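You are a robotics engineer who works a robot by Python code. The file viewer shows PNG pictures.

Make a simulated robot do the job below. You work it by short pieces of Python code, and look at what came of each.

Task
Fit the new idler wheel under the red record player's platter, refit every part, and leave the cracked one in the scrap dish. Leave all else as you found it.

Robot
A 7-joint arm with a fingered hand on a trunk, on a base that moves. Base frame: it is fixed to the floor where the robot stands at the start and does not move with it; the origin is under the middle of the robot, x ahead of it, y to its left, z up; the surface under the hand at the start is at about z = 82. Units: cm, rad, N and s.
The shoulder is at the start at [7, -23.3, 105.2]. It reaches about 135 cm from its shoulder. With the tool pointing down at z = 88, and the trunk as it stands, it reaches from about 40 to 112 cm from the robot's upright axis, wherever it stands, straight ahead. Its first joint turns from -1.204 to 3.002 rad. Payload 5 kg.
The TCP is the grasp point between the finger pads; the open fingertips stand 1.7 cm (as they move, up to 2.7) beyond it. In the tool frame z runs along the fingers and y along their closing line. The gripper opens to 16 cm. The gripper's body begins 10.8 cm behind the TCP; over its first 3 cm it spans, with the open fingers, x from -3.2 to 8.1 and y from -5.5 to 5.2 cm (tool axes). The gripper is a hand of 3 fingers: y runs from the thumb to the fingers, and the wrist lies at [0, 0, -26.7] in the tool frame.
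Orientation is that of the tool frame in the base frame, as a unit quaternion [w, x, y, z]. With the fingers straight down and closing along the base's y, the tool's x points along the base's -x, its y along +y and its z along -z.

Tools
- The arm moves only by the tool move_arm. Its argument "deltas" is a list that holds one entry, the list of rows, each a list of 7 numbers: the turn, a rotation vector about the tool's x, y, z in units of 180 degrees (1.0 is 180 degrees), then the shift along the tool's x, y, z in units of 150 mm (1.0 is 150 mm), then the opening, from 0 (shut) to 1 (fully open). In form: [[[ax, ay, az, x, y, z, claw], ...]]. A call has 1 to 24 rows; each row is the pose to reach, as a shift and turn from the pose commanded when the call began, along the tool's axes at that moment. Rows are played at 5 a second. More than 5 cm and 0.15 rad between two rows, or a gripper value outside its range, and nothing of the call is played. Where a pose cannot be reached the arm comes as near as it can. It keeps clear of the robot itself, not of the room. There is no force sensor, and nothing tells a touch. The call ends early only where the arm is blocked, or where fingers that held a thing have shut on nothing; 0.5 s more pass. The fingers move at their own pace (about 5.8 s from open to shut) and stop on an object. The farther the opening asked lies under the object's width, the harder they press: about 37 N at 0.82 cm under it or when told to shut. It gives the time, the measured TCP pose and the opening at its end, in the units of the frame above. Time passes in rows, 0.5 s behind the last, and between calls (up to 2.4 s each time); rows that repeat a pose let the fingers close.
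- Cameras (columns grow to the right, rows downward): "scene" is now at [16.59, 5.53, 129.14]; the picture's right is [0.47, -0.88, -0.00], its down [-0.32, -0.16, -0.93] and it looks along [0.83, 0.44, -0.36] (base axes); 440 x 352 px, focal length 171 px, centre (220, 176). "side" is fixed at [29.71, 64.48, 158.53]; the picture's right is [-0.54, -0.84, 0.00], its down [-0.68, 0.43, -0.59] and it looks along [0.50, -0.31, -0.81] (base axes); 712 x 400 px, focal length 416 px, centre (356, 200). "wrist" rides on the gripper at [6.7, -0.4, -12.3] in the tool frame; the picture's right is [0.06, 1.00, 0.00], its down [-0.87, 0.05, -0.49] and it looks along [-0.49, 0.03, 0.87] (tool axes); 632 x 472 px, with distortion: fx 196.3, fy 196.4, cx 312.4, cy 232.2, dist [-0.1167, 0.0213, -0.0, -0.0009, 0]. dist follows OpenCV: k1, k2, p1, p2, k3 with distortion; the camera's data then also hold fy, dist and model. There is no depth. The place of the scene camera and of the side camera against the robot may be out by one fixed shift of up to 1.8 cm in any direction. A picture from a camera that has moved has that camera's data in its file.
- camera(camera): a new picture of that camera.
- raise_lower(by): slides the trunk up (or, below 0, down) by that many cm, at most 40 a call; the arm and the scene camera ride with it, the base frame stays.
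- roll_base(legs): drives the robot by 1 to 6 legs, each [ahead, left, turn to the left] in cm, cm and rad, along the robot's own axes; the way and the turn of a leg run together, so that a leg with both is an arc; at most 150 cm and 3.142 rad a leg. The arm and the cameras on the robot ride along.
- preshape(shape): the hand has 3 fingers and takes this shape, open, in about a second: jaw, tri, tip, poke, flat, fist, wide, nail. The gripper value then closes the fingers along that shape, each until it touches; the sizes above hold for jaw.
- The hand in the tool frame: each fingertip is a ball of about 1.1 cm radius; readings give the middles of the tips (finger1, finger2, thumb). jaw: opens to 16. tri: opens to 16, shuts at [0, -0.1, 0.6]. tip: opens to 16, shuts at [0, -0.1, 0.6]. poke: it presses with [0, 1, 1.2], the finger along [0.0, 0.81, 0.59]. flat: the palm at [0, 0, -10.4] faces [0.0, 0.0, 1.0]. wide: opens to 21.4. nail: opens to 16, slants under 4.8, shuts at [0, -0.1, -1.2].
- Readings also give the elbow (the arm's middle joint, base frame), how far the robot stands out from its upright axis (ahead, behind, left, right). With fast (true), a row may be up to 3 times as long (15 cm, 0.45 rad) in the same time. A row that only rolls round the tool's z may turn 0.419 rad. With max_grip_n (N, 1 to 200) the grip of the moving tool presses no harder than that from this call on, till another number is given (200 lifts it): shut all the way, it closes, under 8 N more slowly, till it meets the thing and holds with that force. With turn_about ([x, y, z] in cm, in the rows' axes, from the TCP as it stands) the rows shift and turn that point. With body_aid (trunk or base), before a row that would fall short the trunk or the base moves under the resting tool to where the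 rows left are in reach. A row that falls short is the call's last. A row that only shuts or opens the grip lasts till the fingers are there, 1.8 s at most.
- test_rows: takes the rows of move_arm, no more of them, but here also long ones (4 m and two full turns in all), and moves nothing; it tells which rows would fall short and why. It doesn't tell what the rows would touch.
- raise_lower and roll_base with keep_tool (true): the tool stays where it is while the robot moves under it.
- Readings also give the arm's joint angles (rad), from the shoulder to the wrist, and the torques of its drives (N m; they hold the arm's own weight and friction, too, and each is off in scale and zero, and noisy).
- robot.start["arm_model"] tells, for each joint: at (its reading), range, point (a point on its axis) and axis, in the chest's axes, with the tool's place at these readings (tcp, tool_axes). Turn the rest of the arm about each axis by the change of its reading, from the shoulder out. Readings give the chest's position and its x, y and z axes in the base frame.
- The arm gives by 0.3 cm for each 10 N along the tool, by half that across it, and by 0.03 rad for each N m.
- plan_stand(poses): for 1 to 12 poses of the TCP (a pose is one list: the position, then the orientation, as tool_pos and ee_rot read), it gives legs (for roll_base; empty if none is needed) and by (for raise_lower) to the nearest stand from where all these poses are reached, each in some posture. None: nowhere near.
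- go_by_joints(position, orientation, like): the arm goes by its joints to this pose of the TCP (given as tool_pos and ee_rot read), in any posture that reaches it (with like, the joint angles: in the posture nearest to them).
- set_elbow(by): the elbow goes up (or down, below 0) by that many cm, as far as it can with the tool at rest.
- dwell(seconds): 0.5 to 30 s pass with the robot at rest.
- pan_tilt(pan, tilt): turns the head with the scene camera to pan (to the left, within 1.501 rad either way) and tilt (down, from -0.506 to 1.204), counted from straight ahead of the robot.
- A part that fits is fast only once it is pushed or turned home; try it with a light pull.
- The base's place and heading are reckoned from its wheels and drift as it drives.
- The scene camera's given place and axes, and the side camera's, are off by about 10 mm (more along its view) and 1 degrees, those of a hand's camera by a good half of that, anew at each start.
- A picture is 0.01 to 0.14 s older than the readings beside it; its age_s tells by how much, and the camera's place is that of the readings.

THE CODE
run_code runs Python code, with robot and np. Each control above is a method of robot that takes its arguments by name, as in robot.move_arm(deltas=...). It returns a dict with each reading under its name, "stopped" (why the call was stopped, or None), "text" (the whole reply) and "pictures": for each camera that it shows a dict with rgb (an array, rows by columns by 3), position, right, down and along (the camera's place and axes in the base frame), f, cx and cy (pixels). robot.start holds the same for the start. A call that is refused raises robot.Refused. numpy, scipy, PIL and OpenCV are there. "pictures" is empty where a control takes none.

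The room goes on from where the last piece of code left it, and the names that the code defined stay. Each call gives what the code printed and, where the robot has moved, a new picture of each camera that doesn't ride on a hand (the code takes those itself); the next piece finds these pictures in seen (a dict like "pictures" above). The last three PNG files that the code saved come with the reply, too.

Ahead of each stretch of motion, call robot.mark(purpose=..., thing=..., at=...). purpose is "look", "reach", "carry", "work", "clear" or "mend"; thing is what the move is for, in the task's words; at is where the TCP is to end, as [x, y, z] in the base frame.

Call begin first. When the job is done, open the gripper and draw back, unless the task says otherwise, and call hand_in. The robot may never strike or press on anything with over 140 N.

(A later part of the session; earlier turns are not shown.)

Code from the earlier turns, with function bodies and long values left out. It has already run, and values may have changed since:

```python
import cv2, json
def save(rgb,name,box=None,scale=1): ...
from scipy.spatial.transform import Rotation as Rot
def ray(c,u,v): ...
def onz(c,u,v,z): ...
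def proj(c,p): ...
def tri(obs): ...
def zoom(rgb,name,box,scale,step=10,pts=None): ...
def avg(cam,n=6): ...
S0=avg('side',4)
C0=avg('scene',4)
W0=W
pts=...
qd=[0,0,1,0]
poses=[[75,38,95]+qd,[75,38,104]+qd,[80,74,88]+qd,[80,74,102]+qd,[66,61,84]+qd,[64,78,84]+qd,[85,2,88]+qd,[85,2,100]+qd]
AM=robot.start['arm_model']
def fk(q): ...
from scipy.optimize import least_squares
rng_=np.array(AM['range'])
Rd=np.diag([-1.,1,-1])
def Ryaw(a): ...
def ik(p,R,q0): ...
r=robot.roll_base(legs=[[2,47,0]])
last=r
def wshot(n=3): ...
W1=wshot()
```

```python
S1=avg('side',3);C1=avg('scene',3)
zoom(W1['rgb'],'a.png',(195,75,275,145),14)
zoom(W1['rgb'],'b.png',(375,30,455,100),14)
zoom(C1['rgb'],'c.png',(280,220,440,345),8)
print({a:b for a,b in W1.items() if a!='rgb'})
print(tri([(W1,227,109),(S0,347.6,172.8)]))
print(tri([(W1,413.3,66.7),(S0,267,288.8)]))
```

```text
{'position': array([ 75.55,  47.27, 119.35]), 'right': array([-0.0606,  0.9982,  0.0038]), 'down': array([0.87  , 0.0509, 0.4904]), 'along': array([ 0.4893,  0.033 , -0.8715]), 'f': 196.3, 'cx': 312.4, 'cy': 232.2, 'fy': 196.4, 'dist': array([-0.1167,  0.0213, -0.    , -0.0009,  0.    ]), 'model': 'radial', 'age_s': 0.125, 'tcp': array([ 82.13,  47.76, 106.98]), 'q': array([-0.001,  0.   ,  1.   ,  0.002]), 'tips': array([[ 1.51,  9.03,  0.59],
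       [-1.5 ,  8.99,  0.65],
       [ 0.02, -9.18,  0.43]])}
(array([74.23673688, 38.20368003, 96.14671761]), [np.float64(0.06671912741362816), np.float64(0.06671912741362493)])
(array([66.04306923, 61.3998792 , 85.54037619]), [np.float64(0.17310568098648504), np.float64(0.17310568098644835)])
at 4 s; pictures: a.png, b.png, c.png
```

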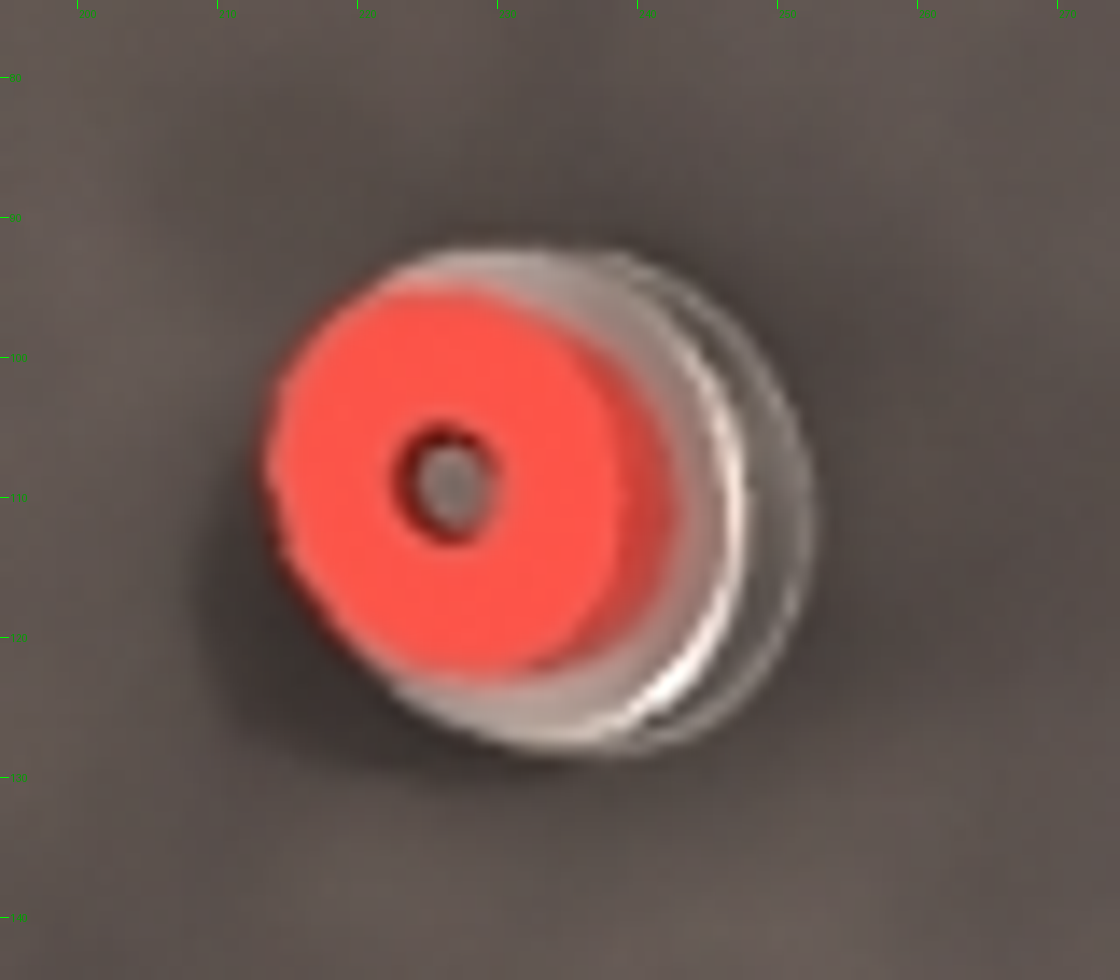

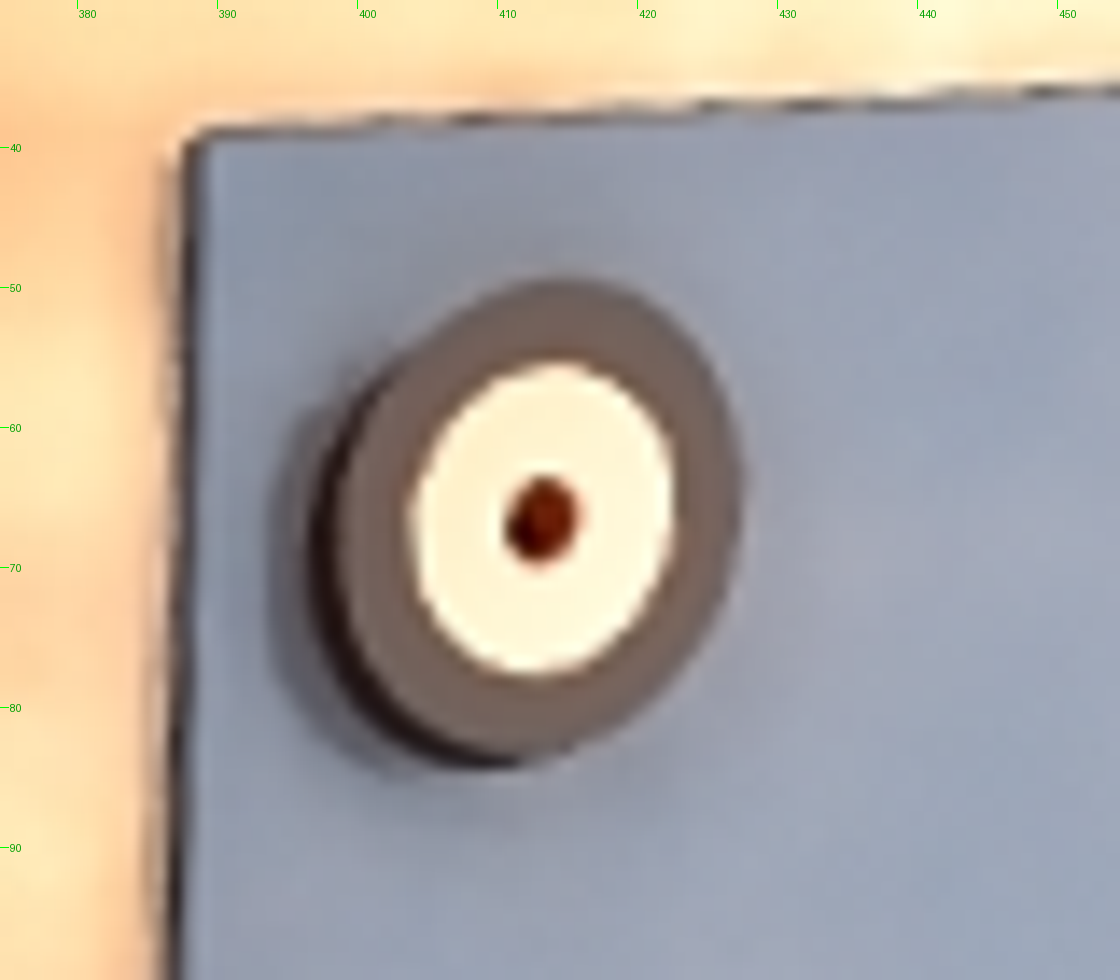

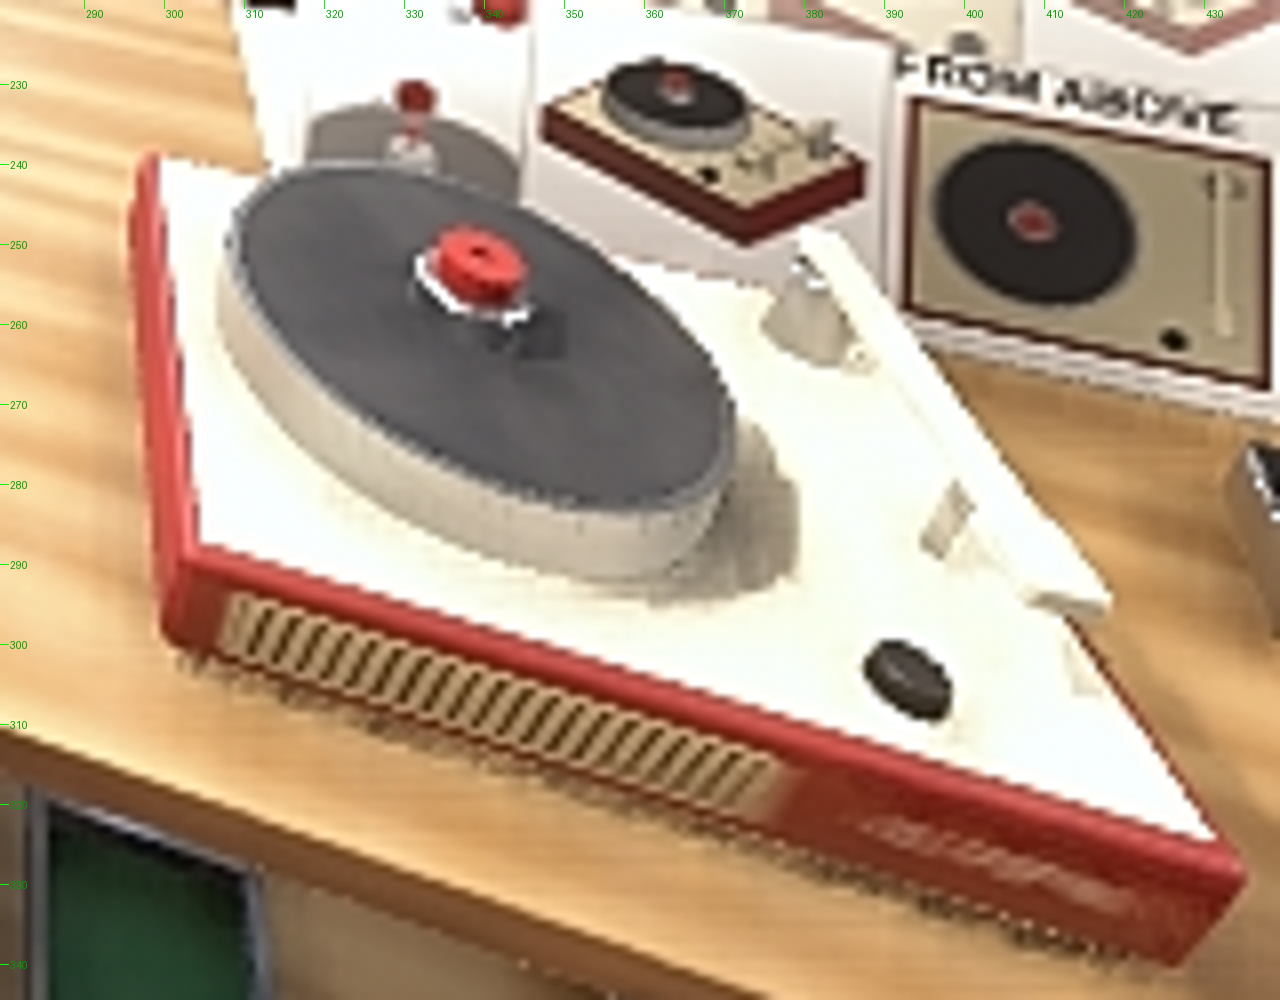

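```python
def q2R(q): return Rot.from_quat([q[1],q[2],q[3],q[0]]).as_matrix()
cmd={'p':np.array(last['tool_pos'],float),'R':q2R(last['ee_rot']),'o':16.0}
LOG=[]
def show(r):
    print('t',r['time'],'stop',r['stopped'],'tcp',r['tool_pos'],'cmd',cmd['p'].round(2),'q',r['ee_rot'],'open',r['opening'],'tips',r['fingertips'])
    print('   j',r['joint angles'],'tq',r['joint torques'],'chest',r['chest position'])
def play(poses,**kw):
    # poses: list of (p,R,opening cm)
    global last
    rows=[]
    for p,R,o in poses:
        rv=Rot.from_matrix(cmd['R'].T@R).as_rotvec()/np.pi
        sh=cmd['R'].T@(np.array(p)-cmd['p'])/15
        rows.append([float(x) for x in np.r_[rv,sh,np.clip(o/16,0,1)]])
    r=robot.move_arm(deltas=[rows],**kw)
    cmd['p'],cmd['R'],cmd['o']=np.array(poses[-1][0],float),poses[-1][1],poses[-1][2]
    last=r;LOG.append((cmd['p'].copy(),{k:v for k,v in r.items() if k!='pictures'}));show(r)
    if r['stopped']: print(r['text'])
    return r
def path(wps,R=None,o=None,step=3.0,blend=3.0,n=None,oafter=0.0):
    # smooth path through waypoints with rounded corners and eased ends
    P=[cmd['p']]+[np.array(w,float) for w in wps]
    R=cmd['R'] if R is None else R; o=cmd['o'] if o is None else o
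    D=[P[0]]
    for i in range(1,len(P)-1):
        a,b,c=P[i-1],P[i],P[i+1];la,lc=np.linalg.norm(a-b),np.linalg.norm(c-b)
        pa=b+(a-b)/la*min(blend,la/2);pc=b+(c-b)/lc*min(blend,lc/2)
        for t in np.linspace(0,1,12): D.append((1-t)**2*pa+2*t*(1-t)*b+t*t*pc)
    D.append(P[-1]);D=np.array(D);s=np.r_[0,np.cumsum(np.linalg.norm(np.diff(D,axis=0),axis=1)+1e-9)]
    rv=Rot.from_matrix(cmd['R'].T@R).as_rotvec()
    if n is None: n=int(min(24,max(2,np.ceil(1.58*s[-1]/step),np.ceil(1.58*np.linalg.norm(rv)/0.14))))
    out=[]
    for k in range(1,n+1):
        u=(1-np.cos(np.pi*k/n))/2
        out.append((np.array([np.interp(u*s[-1],s,D[:,j]) for j in range(3)]),cmd['R']@Rot.from_rotvec(rv*u).as_matrix(),o if u>=oafter else cmd['o']))
    return out
def go(*wps,R=None,o=None,step=3.0,blend=3.0,n=None,oafter=0.0,**kw):
    return play(path(wps,R,o,step,blend,n,oafter),**kw)
def grip(o,n=1,**kw): return play([(cmd['p'],cmd['R'],o)]*n,**kw)
robot.mark(purpose='reach',thing="red cap on the platter's spindle",at=[74.3,38.1,95.3])
r=robot.preshape(shape='tri');last=r;show(r)
r=go([74.3,38.1,101.0],R=Rd,o=6.0,step=2.5)
print(r['pictures'].keys())
W2=wshot()
zoom(W2['rgb'],'c.png',(0,0,632,472),2,50)
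```

```text
t 5.3 stop None tcp [82.17, 47.86, 107.05] cmd [ 82.13  47.76 106.98] q [-0.001, 0.0, 1.0, 0.001] open 16.0 tips [[1.51, 9.03, 0.59], [-1.5, 8.99, 0.65], [0.02, -9.18, 0.43]]
   j [2.173, 0.237, -1.897, 1.487, -1.461, 0.592, 1.185] tq [45.42, 1.28, 13.49, -10.1, 0.01, 0.1, 0.21] chest [2.5, 45.98, 113.11]
t 8.3 stop None tcp [74.16, 38.21, 101.1] cmd [ 74.3  38.1 101. ] q [-0.001, 0.0, 1.0, 0.001] open 6.02 tips [[1.46, 4.03, 0.6], [-1.54, 4.1, 0.63], [0.03, -4.19, 0.56]]
   j [2.271, 0.431, -2.047, 1.854, -1.246, 0.557, 1.361] tq [39.11, -3.16, 14.15, -9.72, 0.17, 0.08, 0.27] chest [2.49, 46.02, 113.17]
dict_keys([])
at 8 s; pictures: scene, side, c.png
```

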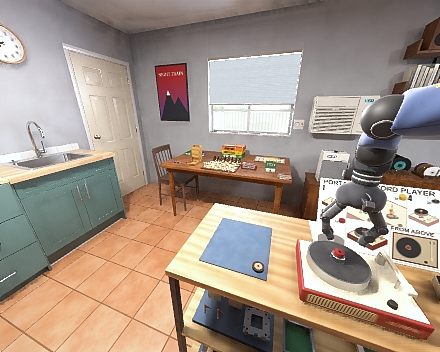

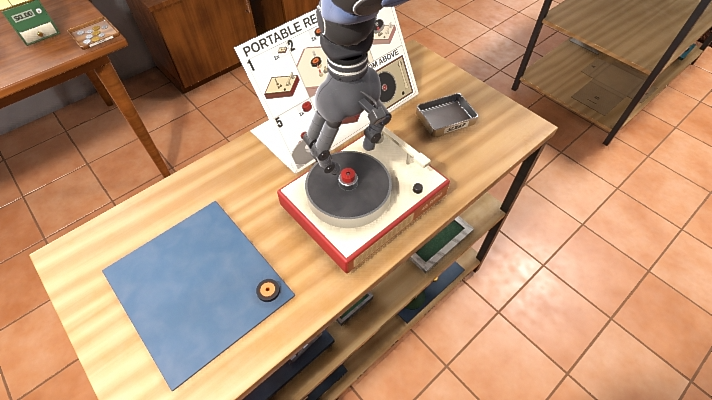

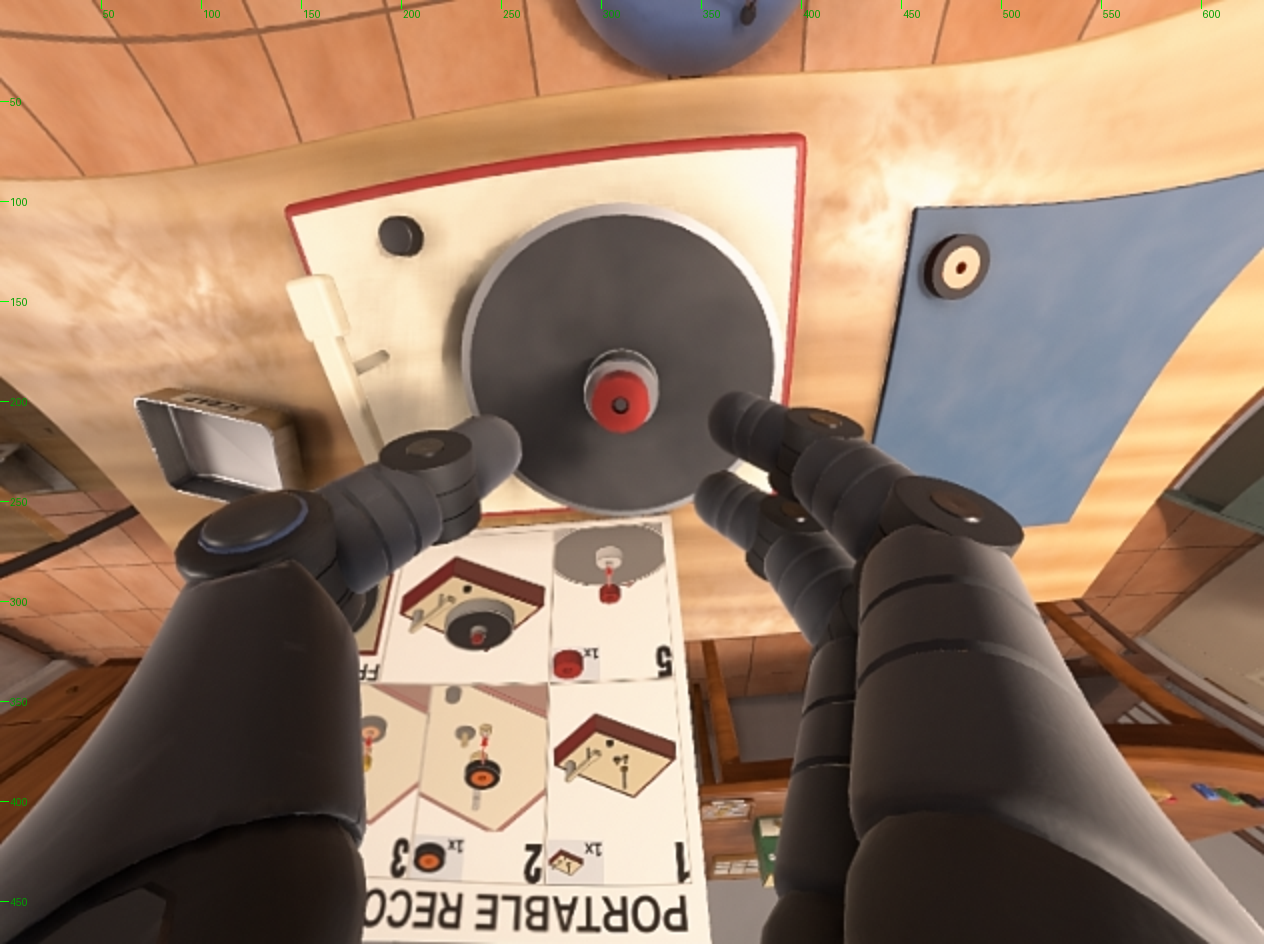

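```python
S2=avg('side',3);C2=avg('scene',3)
print(tri([(W1,226.4,109),(W2,309.8,201.7)]))
print(tri([(W1,413.2,66.6),(W2,480,133.3)]))
def camR(c): 
    M=np.array([c['right'],c['down'],c['along']]).T
    U,_,Vt=np.linalg.svd(M);return U@Vt
for c in (W1,W2):
    Rt=q2R(c['q']);print((Rt.T@(c['position']-c['tcp'])).round(3),(Rt.T@camR(c)).T.round(4))
Rct=Rot.from_matrix([q2R(c['q']).T@camR(c) for c in (W1,W2)]).mean().as_matrix()
def toolR(c): return camR(c)@Rct.T
def ball(c,p,r,n=40):
    d=p-c['position'];L=np.linalg.norm(d);d/=L;a=np.cross(d,[0,0,1]);a/=np.linalg.norm(a);b=np.cross(d,a)
    t=np.linspace(0,2*np.pi,n,endpoint=False)[:,None]
    return proj(c,p-d*r*r/L+r*np.sqrt(1-r*r/L/L)*(a*np.cos(t)+b*np.sin(t)))
def tipsov(c): return np.vstack([ball(c,c['tcp']+toolR(c)@t,1.1) for t in c['tips']])
gam=lambda im,g=0.6:255*(np.clip(im,0,255)/255)**g
zoom(gam(W2['rgb']),'a.png',(220,160,400,280),8,pts=tipsov(W2))
zoom(gam(W1['rgb']),'b.png',(140,180,480,290),4.4,pts=tipsov(W1))
zoom(W2['rgb'][::-1,::-1],'c.png',(270,0,460,220),5,0)
```

```text
(array([74.20646939, 38.07857033, 95.76745305]), [np.float64(0.020860568126431837), np.float64(0.020860568126438724)])
(array([65.97720707, 61.75826396, 85.00061958]), [np.float64(0.019921492461054877), np.float64(0.019921492461076933)])
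[  6.605  -0.441 -12.359] [[ 6.060e-02  9.982e-01  3.000e-04]
 [-8.690e-01  5.290e-02 -4.919e-01]
 [-4.910e-01  2.950e-02  8.706e-01]]
[  6.575  -0.265 -12.277] [[ 0.0613  0.9981  0.0011]
 [-0.8693  0.0539 -0.4914]
 [-0.4905  0.0291  0.871 ]]
at 8 s; pictures: a.png, b.png, c.png
```

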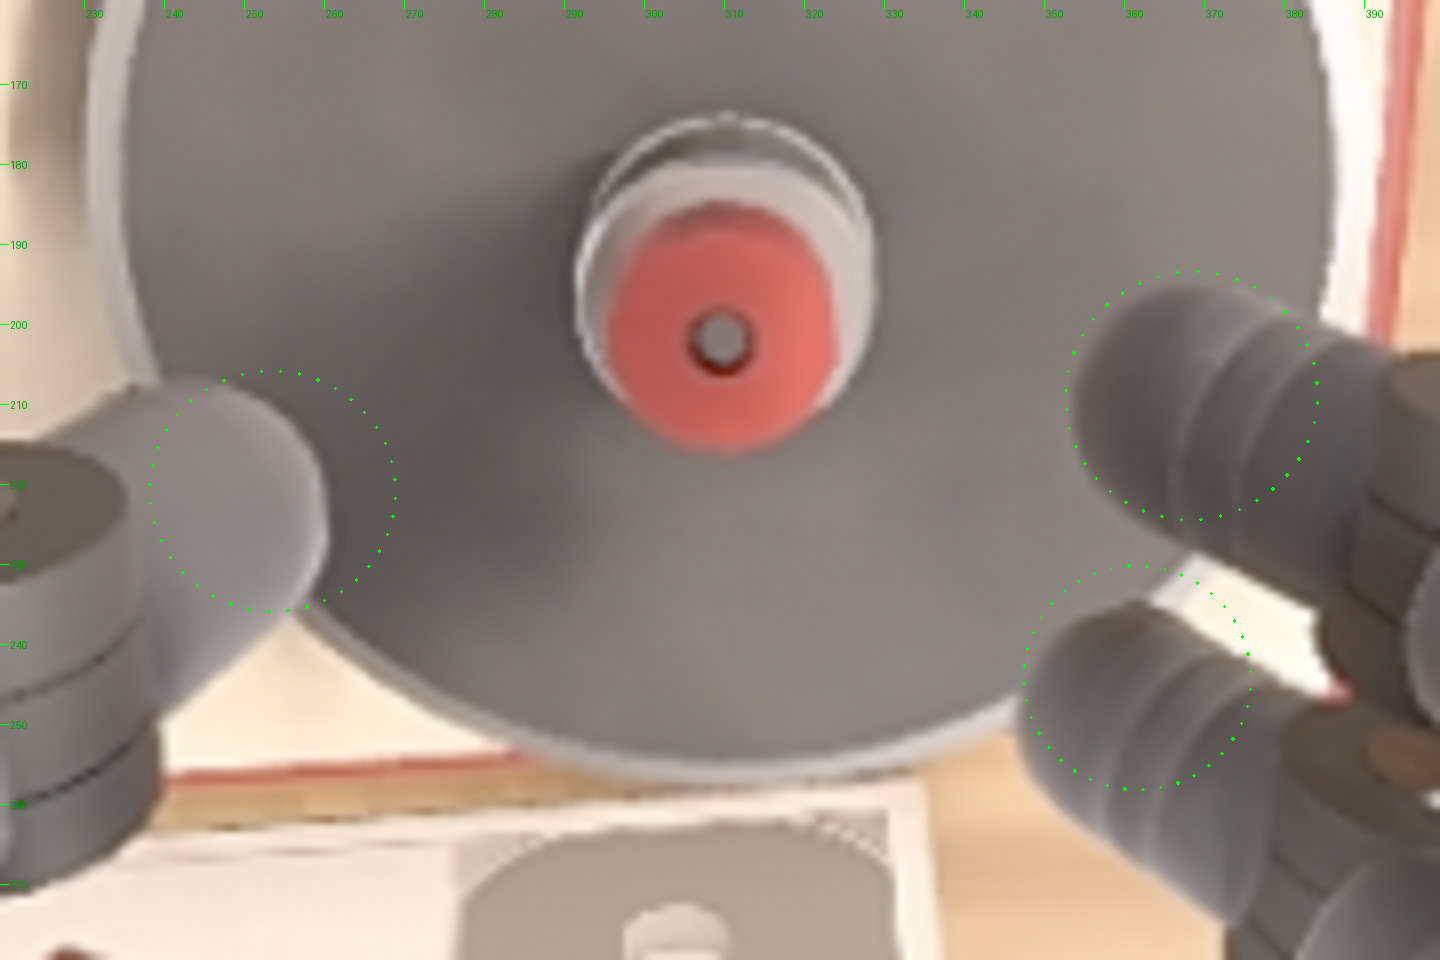

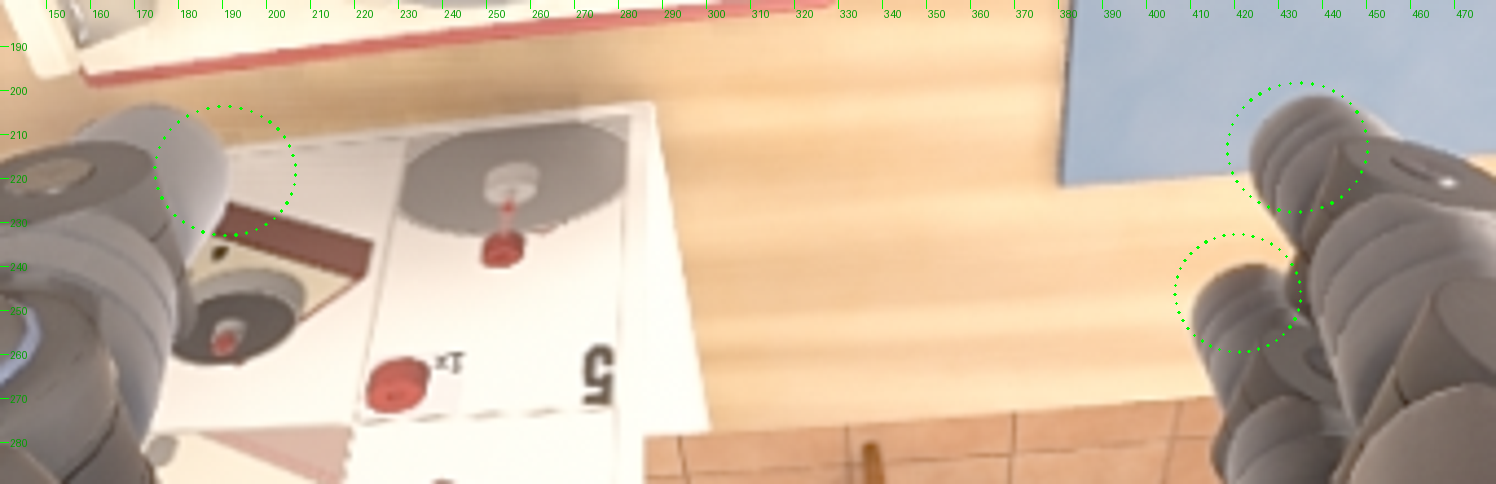

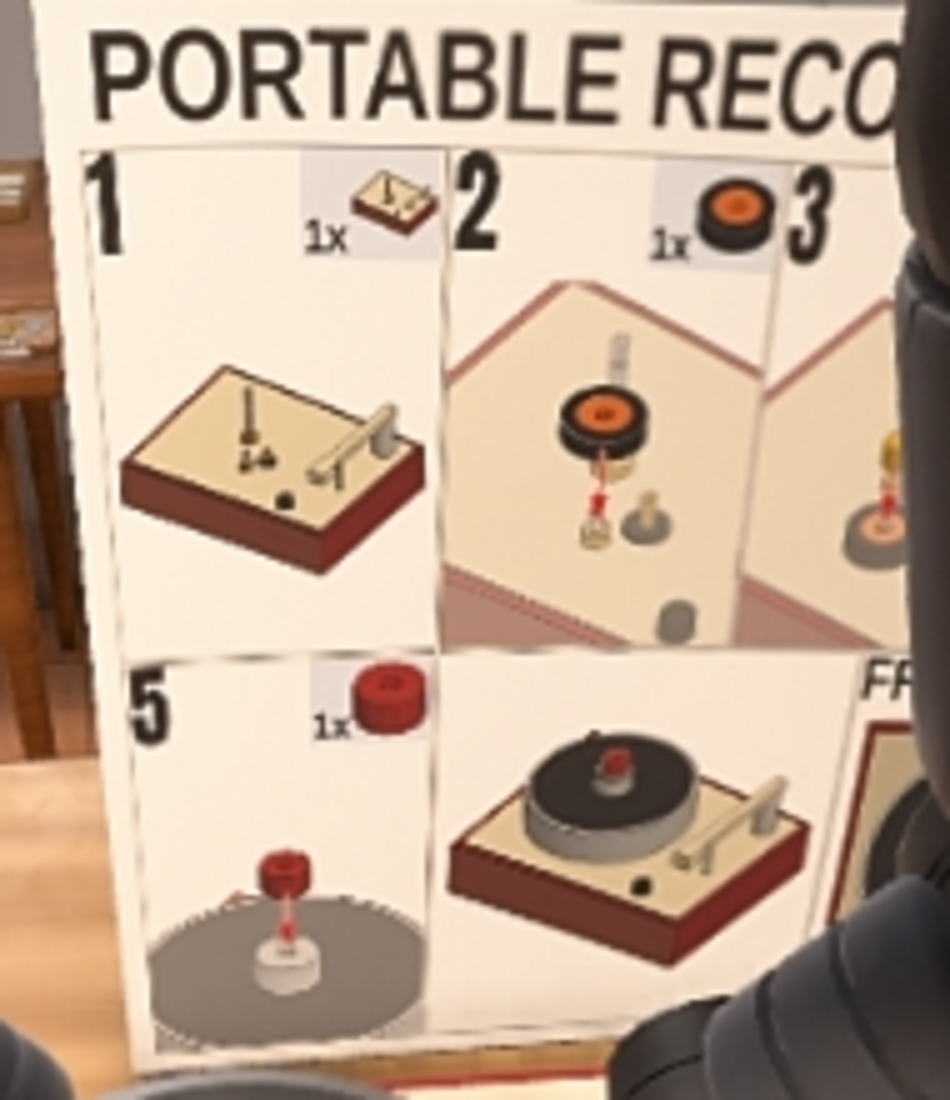

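```python
from scipy.ndimage import map_coordinates,gaussian_filter
def rays(c,uv):
    uv=np.asarray(uv,float).reshape(-1,1,2);fy=c.get('fy',c['f'])
    K=np.array([[c['f'],0,c['cx']],[0,fy,c['cy']],[0,0,1]])
    p=cv2.undistortPointsIter(uv,K,np.array(c.get('dist',np.zeros(5)),float),None,None,(3,100,1e-9))[:,0]
    d=np.c_[p,np.ones(len(p))];return d/np.linalg.norm(d,axis=1)[:,None]
def circ(p,r,n=48,a0=0,a1=360):
    t=np.radians(np.linspace(a0,a1,n,endpoint=(a1-a0<360)));return np.array(p)+r*np.c_[np.cos(t),np.sin(t),0*t]
def edges(c,uv,k=2.5,sign=0,w=None,minm=6):
    uv=np.asarray(uv,float);T=np.gradient(uv,axis=0);N=np.c_[T[:,1],-T[:,0]];N/=np.linalg.norm(N,axis=1)[:,None]
    if np.sum(N*(uv-uv.mean(0)))<0:N=-N
    s=np.arange(-k,k+.01,.1);out=[];im=c['rgb'].astype(float)
    w=np.array([.3,.59,.11]) if w is None else np.array(w)
    g=im@w
    Q=uv[:,None,:]+s[None,:,None]*N[:,None,:]
    f=lambda Q:map_coordinates(g,[Q[...,1],Q[...,0]],order=3,mode='nearest')
    G=f(Q+.5*N[:,None,:])-f(Q-.5*N[:,None,:])
    G=np.abs(G) if sign==0 else G*sign
    for i in range(len(uv)):
        j=G[i].argmax()
        if 0<j<len(s)-1 and G[i,j]>minm: out.append(Q[i,j])
    return np.array(out)
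def onzs(c,uv,z):
    d=rays(c,uv)@camR(c).T;return c['position']+d*((z-c['position'][2])/d[:,2])[:,None]
def fitc(c,uv,z,r=None):
    Pp=onzs(c,uv,z)[:,:2];m=Pp.mean(0)
    s=least_squares(lambda x:np.linalg.norm(Pp-x[:2],axis=1)-(x[2] if r is None else r),[*m,np.linalg.norm(Pp-m,axis=1).mean()],loss='cauchy',f_scale=.03)
    return s.x,np.median(np.abs(s.fun))
def findc(c,p,r,sign=0,w=None,k=3,a0=0,a1=360,n=48,fix=False,it=3):
    p=np.array(p,float)
    for i in range(it):
        e=edges(c,proj(c,circ(p,r,n,a0,a1)),k if i==0 else 1.5,sign,w)
        Pp=onzs(c,e,p[2])[:,:2]
        s=least_squares(lambda x:np.linalg.norm(Pp-x[:2],axis=1)-(r if fix else x[2]),[p[0],p[1],r],loss='cauchy',f_scale=.03)
        p[:2]=s.x[:2];r=r if fix else s.x[2]
    return p,r,e,np.median(np.abs(s.fun))
E={}
for nm,c in (('1',W1),('2',W2)):
    for k,(p,r_,sg,kk) in dict(mat=([74.2,38.1,92.3],8.25,1,4),hole=([74.2,38.08,95.77],.45,1,2),wh=([65.98,61.76,85],1.4,-1,3)).items():
        p,r_,e,res=findc(c,p,r_,sg,k=kk,n=90 if k=='mat' else 30);E[nm,k]=e;print(nm,k,p.round(2),round(r_,3),len(e),round(res,3))
tipE=[(W2,2,[(180,376),(230,383),(275,405),(305,442),(322,485),(328,530),(322,570)],(220,160,8)),
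(W2,0,[(1200,284),(1160,290),(1120,310),(1092,345),(1075,390),(1074,430),(1090,475),(1125,510)],(220,160,8)),
(W2,1,[(1135,603),(1090,608),(1050,635),(1025,675),(1018,715),(1028,755)],(220,160,8)),
(W1,2,[(150,104),(185,111),(210,133),(225,165),(226,195)],(140,180,4.4)),
(W1,0,[(1318,96),(1285,105),(1260,128),(1250,158),(1257,185)],(140,180,4.4)),
(W1,1,[(1255,264),(1222,272),(1200,293),(1192,320),(1196,342)],(140,180,4.4))]
tipE=[(c,i,np.array(p)/s[2]+np.array(s[:2])-.5) for c,i,p,s in tipE]
zoom(W1['rgb'],'a.png',(60,0,600,300),2.8,20,np.vstack([E['1',k] for k in('mat','hole','wh')]))
zoom(W2['rgb'],'b.png',(60,40,600,340),2.8,20,np.vstack([E['2',k] for k in('mat','hole','wh')]))
```

```text
1 mat [74.22 37.97 92.3 ] 8.417 90 0.015
1 hole [74.24 38.07 95.77] 0.425 30 0.01
1 wh [65.98 61.8  85.  ] 1.419 30 0.012
2 mat [74.42 38.16 92.3 ] 8.476 73 0.015
2 hole [74.24 38.09 95.77] 0.433 30 0.008
2 wh [66.01 61.8  85.  ] 1.419 30 0.01
at 8 s; pictures: a.png, b.png
```

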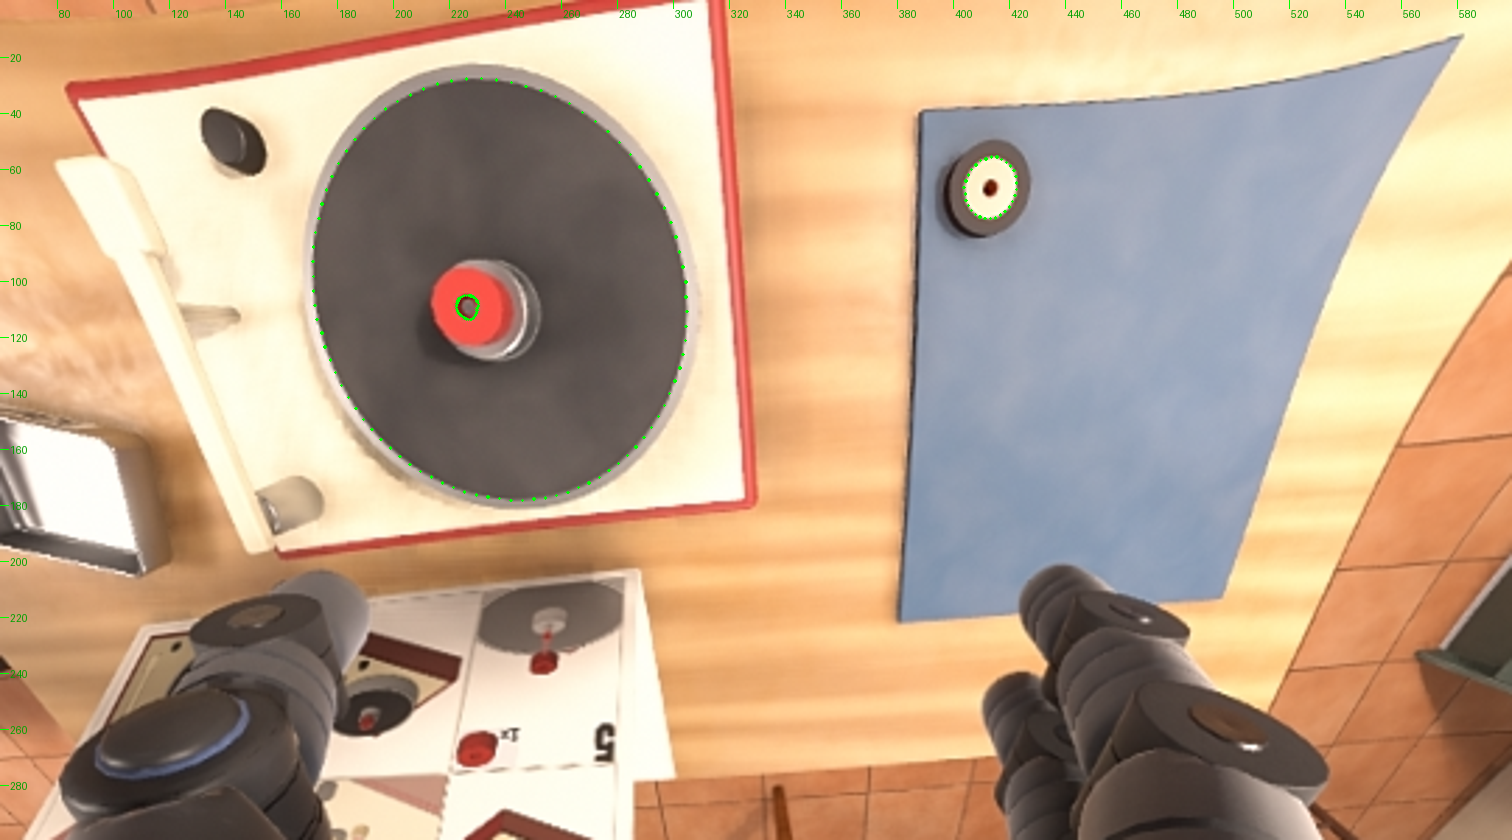

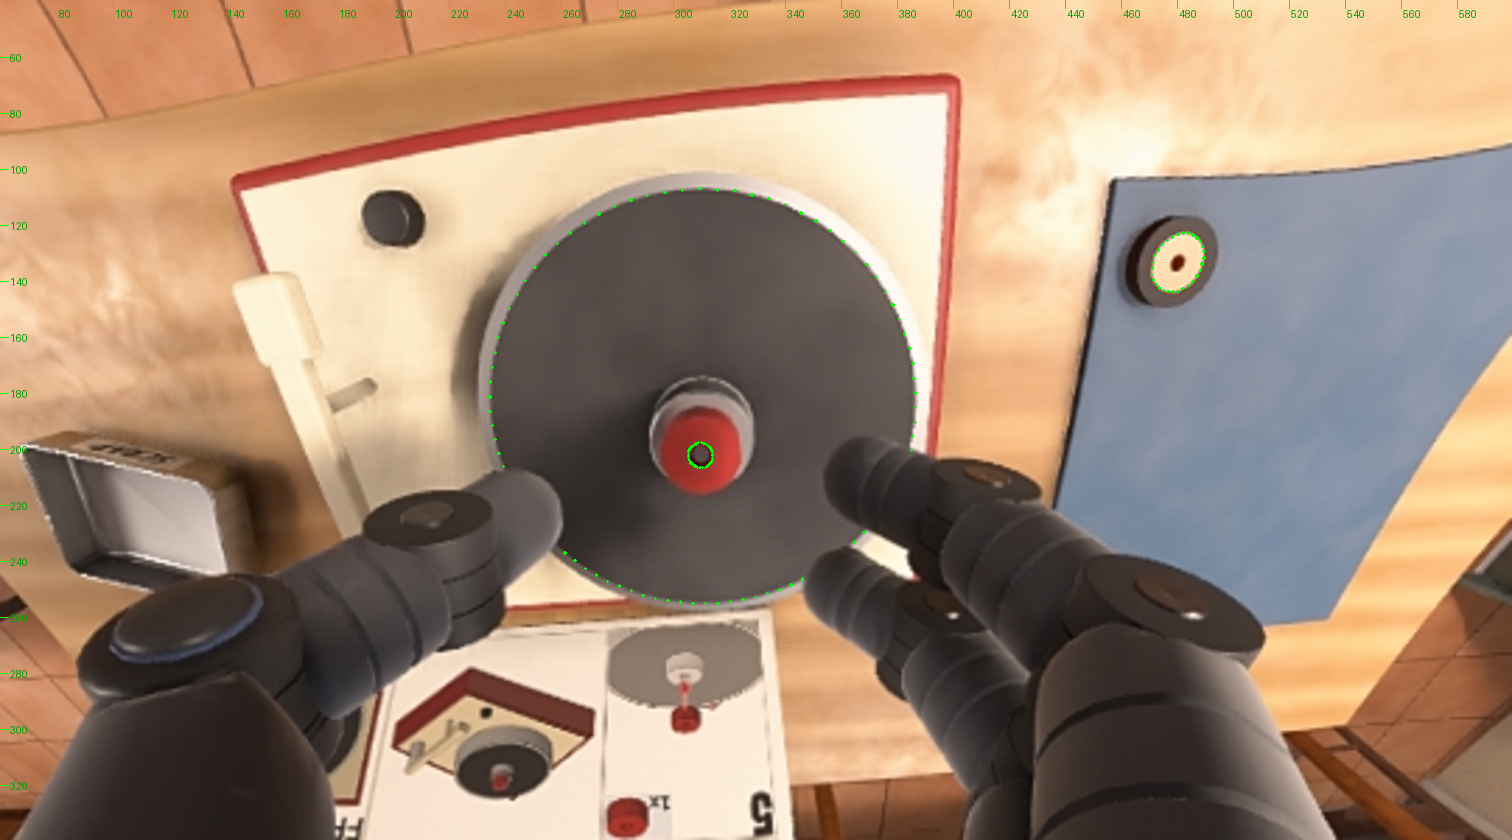

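```python
tct=np.array([6.66,-0.39,-12.31])
def corr(c,x,dp=(0,0,0),dr=(0,0,0)):
    Rt=Rot.from_rotvec(dr).as_matrix()@toolR(c);Rc=Rt@Rot.from_rotvec(x[3:6]).as_matrix()@Rct
    d=dict(c);d['tcpc']=c['position']-toolR(c)@tct+dp;d['Rt']=Rt
    d['position']=d['tcpc']+Rt@(tct+x[:3]);d['right'],d['down'],d['along']=Rc.T;return d
def tipres(x,rad):
    out=[]
    Rc=Rot.from_rotvec(x[3:6]).as_matrix()@Rct;o=tct+x[:3]
    for c,i,uv in tipE:
        t=c['tips'][i].copy();t[0]=[1.5,-1.5,0][i]
        d=rays(c,uv)@Rc.T;out.append(np.linalg.norm(np.cross(d,t-o),axis=1)-rad[int(i==2)])
    return np.concatenate(out)
def cres(c,uv,p,r): return np.linalg.norm(onzs(c,uv,p[2])[:,:2]-p[:2],axis=1)-r
def F(x):
    out=[tipres(x,x[6:8])/.04,x[:3]/.6,x[3:6]/.01,x[18:21]/.07,x[21:24]/.001]
    for nm,c in (('1',corr(W1,x,x[18:21],x[21:24])),('2',corr(W2,x))):
        out+=[cres(c,E[nm,'mat'],np.r_[x[8:10],x[10]],x[11])/.04,cres(c,E[nm,'hole'],np.r_[x[8:10],x[12]],x[13])/.06,cres(c,E[nm,'wh'],x[14:17],x[17])/.05]
    return np.concatenate(out)
s=least_squares(F,np.r_[np.zeros(6),1.05,1.1,74.2,38.1,92.5,8.4,95.7,.43,66,61.8,85,1.4,np.zeros(6)],loss='soft_l1')
np.set_printoptions(suppress=True,linewidth=160)
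print(s.x.round(3));print(np.sqrt(np.diag(np.linalg.inv(s.jac.T@s.jac))).round(3));print(tipres(s.x,s.x[6:8]).round(2))
X=s.x[:6].copy();sol=s.x.copy()
w1=corr(W1,X,sol[18:21],sol[21:24]);w2=corr(W2,X)
ax=sol[8:10];zt=sol[12];zm=sol[10]
ov=lambda c:proj(c,np.vstack([circ([*ax,zt],1.5),circ([*ax,zt-1.6],1.5),circ([*ax,zt-1.6],2),circ([*ax,zm],2)]))
zoom(W1['rgb'],'a.png',(195,75,275,145),14,pts=ov(w1))
zoom(gam(W2['rgb']),'b.png',(275,160,345,230),14,pts=ov(w2))
print(w1['tcpc'],w2['tcpc'])
print('mat corners',tri([(w1,388.6,39),(w2,457.3,103.3)]), 'deck',tri([(w1,87,35.5),(w2,146.5,107.5)]))
```

```text
[-0.494  0.637  1.266  0.012  0.002 -0.003  0.989  1.159 74.678 38.531 91.599  8.242 94.553  0.427 66.374 61.984 83.561  1.409 -0.036  0.062 -0.172 -0.
 -0.    -0.   ]
[0.03  0.055 0.053 0.002 0.002 0.003 0.026 0.036 0.06  0.039 0.17  0.065 0.15  0.009 0.083 0.197 0.243 0.014 0.065 0.08  0.059 0.001 0.001 0.001]
[-0.02 -0.02 -0.   -0.02 -0.03  0.01  0.05 -0.   -0.01 -0.01 -0.03 -0.04 -0.03 -0.01 -0.01  0.02  0.04  0.04  0.03  0.03  0.01  0.02  0.05  0.01 -0.02 -0.
  0.01  0.03  0.03  0.02 -0.02 -0.04 -0.05 -0.04 -0.01  0.01]
[ 82.15362957  47.7746153  106.8583601 ] [ 74.24147775  38.33152978 101.06531152]
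mat corners (array([62.98745601, 58.00914554, 82.23078619]), [np.float64(0.018470789970533252), np.float64(0.018470789970536833)]) deck (array([66.50196467, 18.94567595, 87.93410469]), [np.float64(0.04612152997607031), np.float64(0.04612152997606034)])
at 8 s; pictures: a.png, b.png
```

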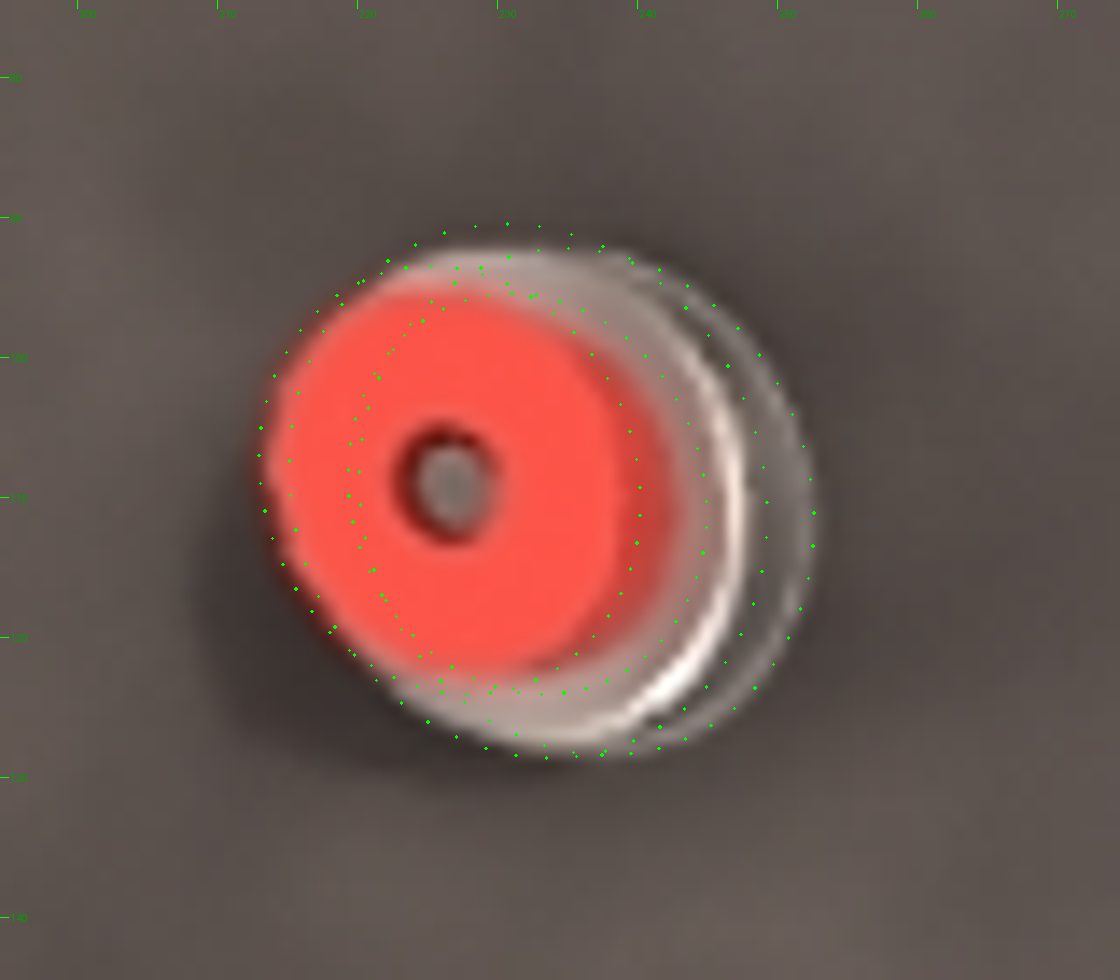

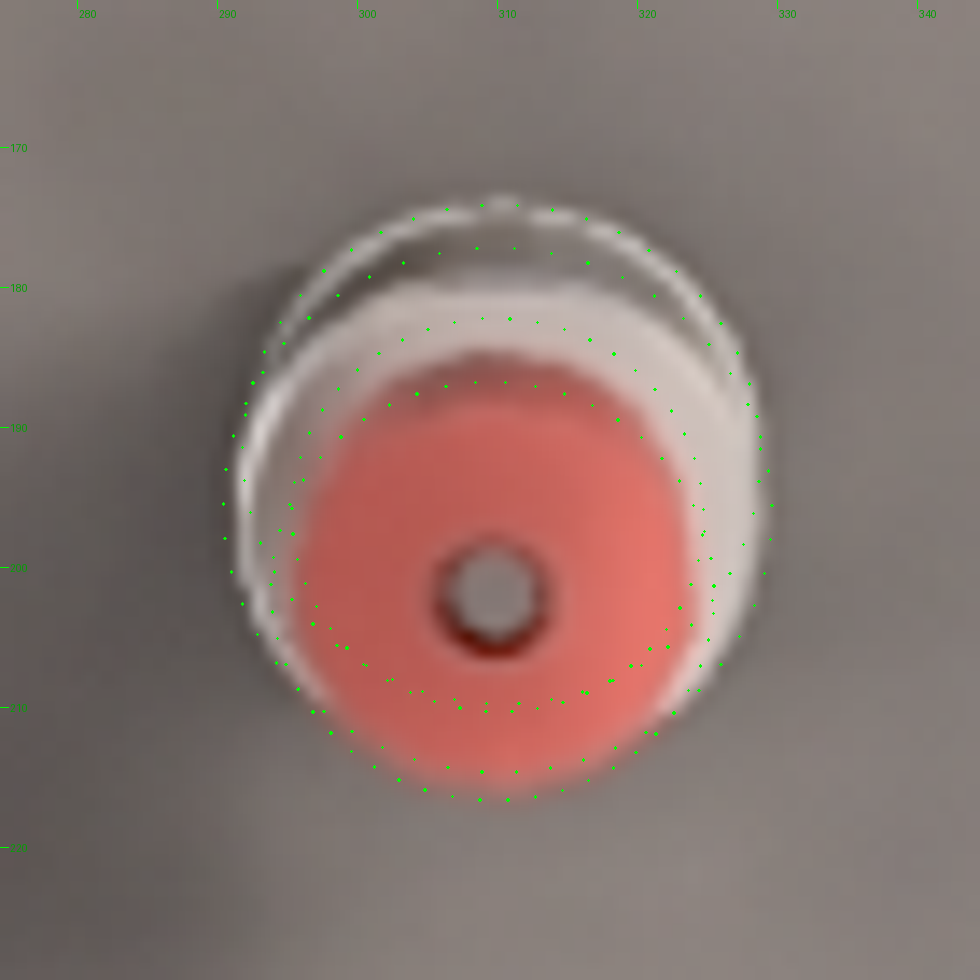

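```python
robot.mark(purpose='reach',thing="red cap on the platter's spindle",at=[74.7,38.25,94.9])
r=go([74.75,38.1,94.85],o=4.4,step=2.0)
W3=wshot();w3=corr(W3,X);print(w3['tcpc'],Rot.from_matrix(w3['Rt']@Rd.T).as_rotvec().round(4))
for k,(p,r_,sg,kk) in dict(mat=([*ax,zm],8.24,1,3),hole=([*ax,zt],.43,1,2),wh=(sol[14:17],1.41,-1,3)).items():
    p,r_,e,res=findc(w3,p,r_,sg,k=kk,n=90 if k=='mat' else 30);E['3',k]=e;print(k,p.round(2),round(r_,3),len(e),round(res,3))
ov=lambda c:proj(c,np.vstack([circ([*ax,zt],1.4),circ([*ax,zt-1.35],1.4),circ([*ax,zt-1.35],1.9),circ([*ax,zm],1.9)]))
zoom(gam(W3['rgb']),'b.png',(235,180,385,290),9,pts=ov(w3))
S3=avg('side',3);zoom(gam(S3['rgb'],.8),'a.png',(310,135,390,205),13)
```

```text
t 10.0 stop None tcp [74.6, 38.15, 95.08] cmd [74.75 38.1  94.85] q [-0.001, 0.0, 1.0, 0.001] open 4.56 tips [[1.5, 3.15, 0.61], [-1.54, 3.17, 0.61], [0.04, -3.38, 0.43]]
   j [2.208, 0.428, -2.084, 1.876, -1.185, 0.478, 1.393] tq [41.22, -3.7, 14.16, -8.16, 0.16, 0.25, 0.21] chest [2.5, 46.01, 113.15]
[74.67054401 38.31019973 95.16510169] [0.0019 0.0024 0.001 ]
mat [74.8  38.52 91.6 ] 8.315 72 0.008
hole [74.82 38.54 94.55] 0.429 23 0.007
wh [66.42 62.15 83.56] 1.413 30 0.005
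at 10 s; pictures: scene, side, b.png, a.png
```

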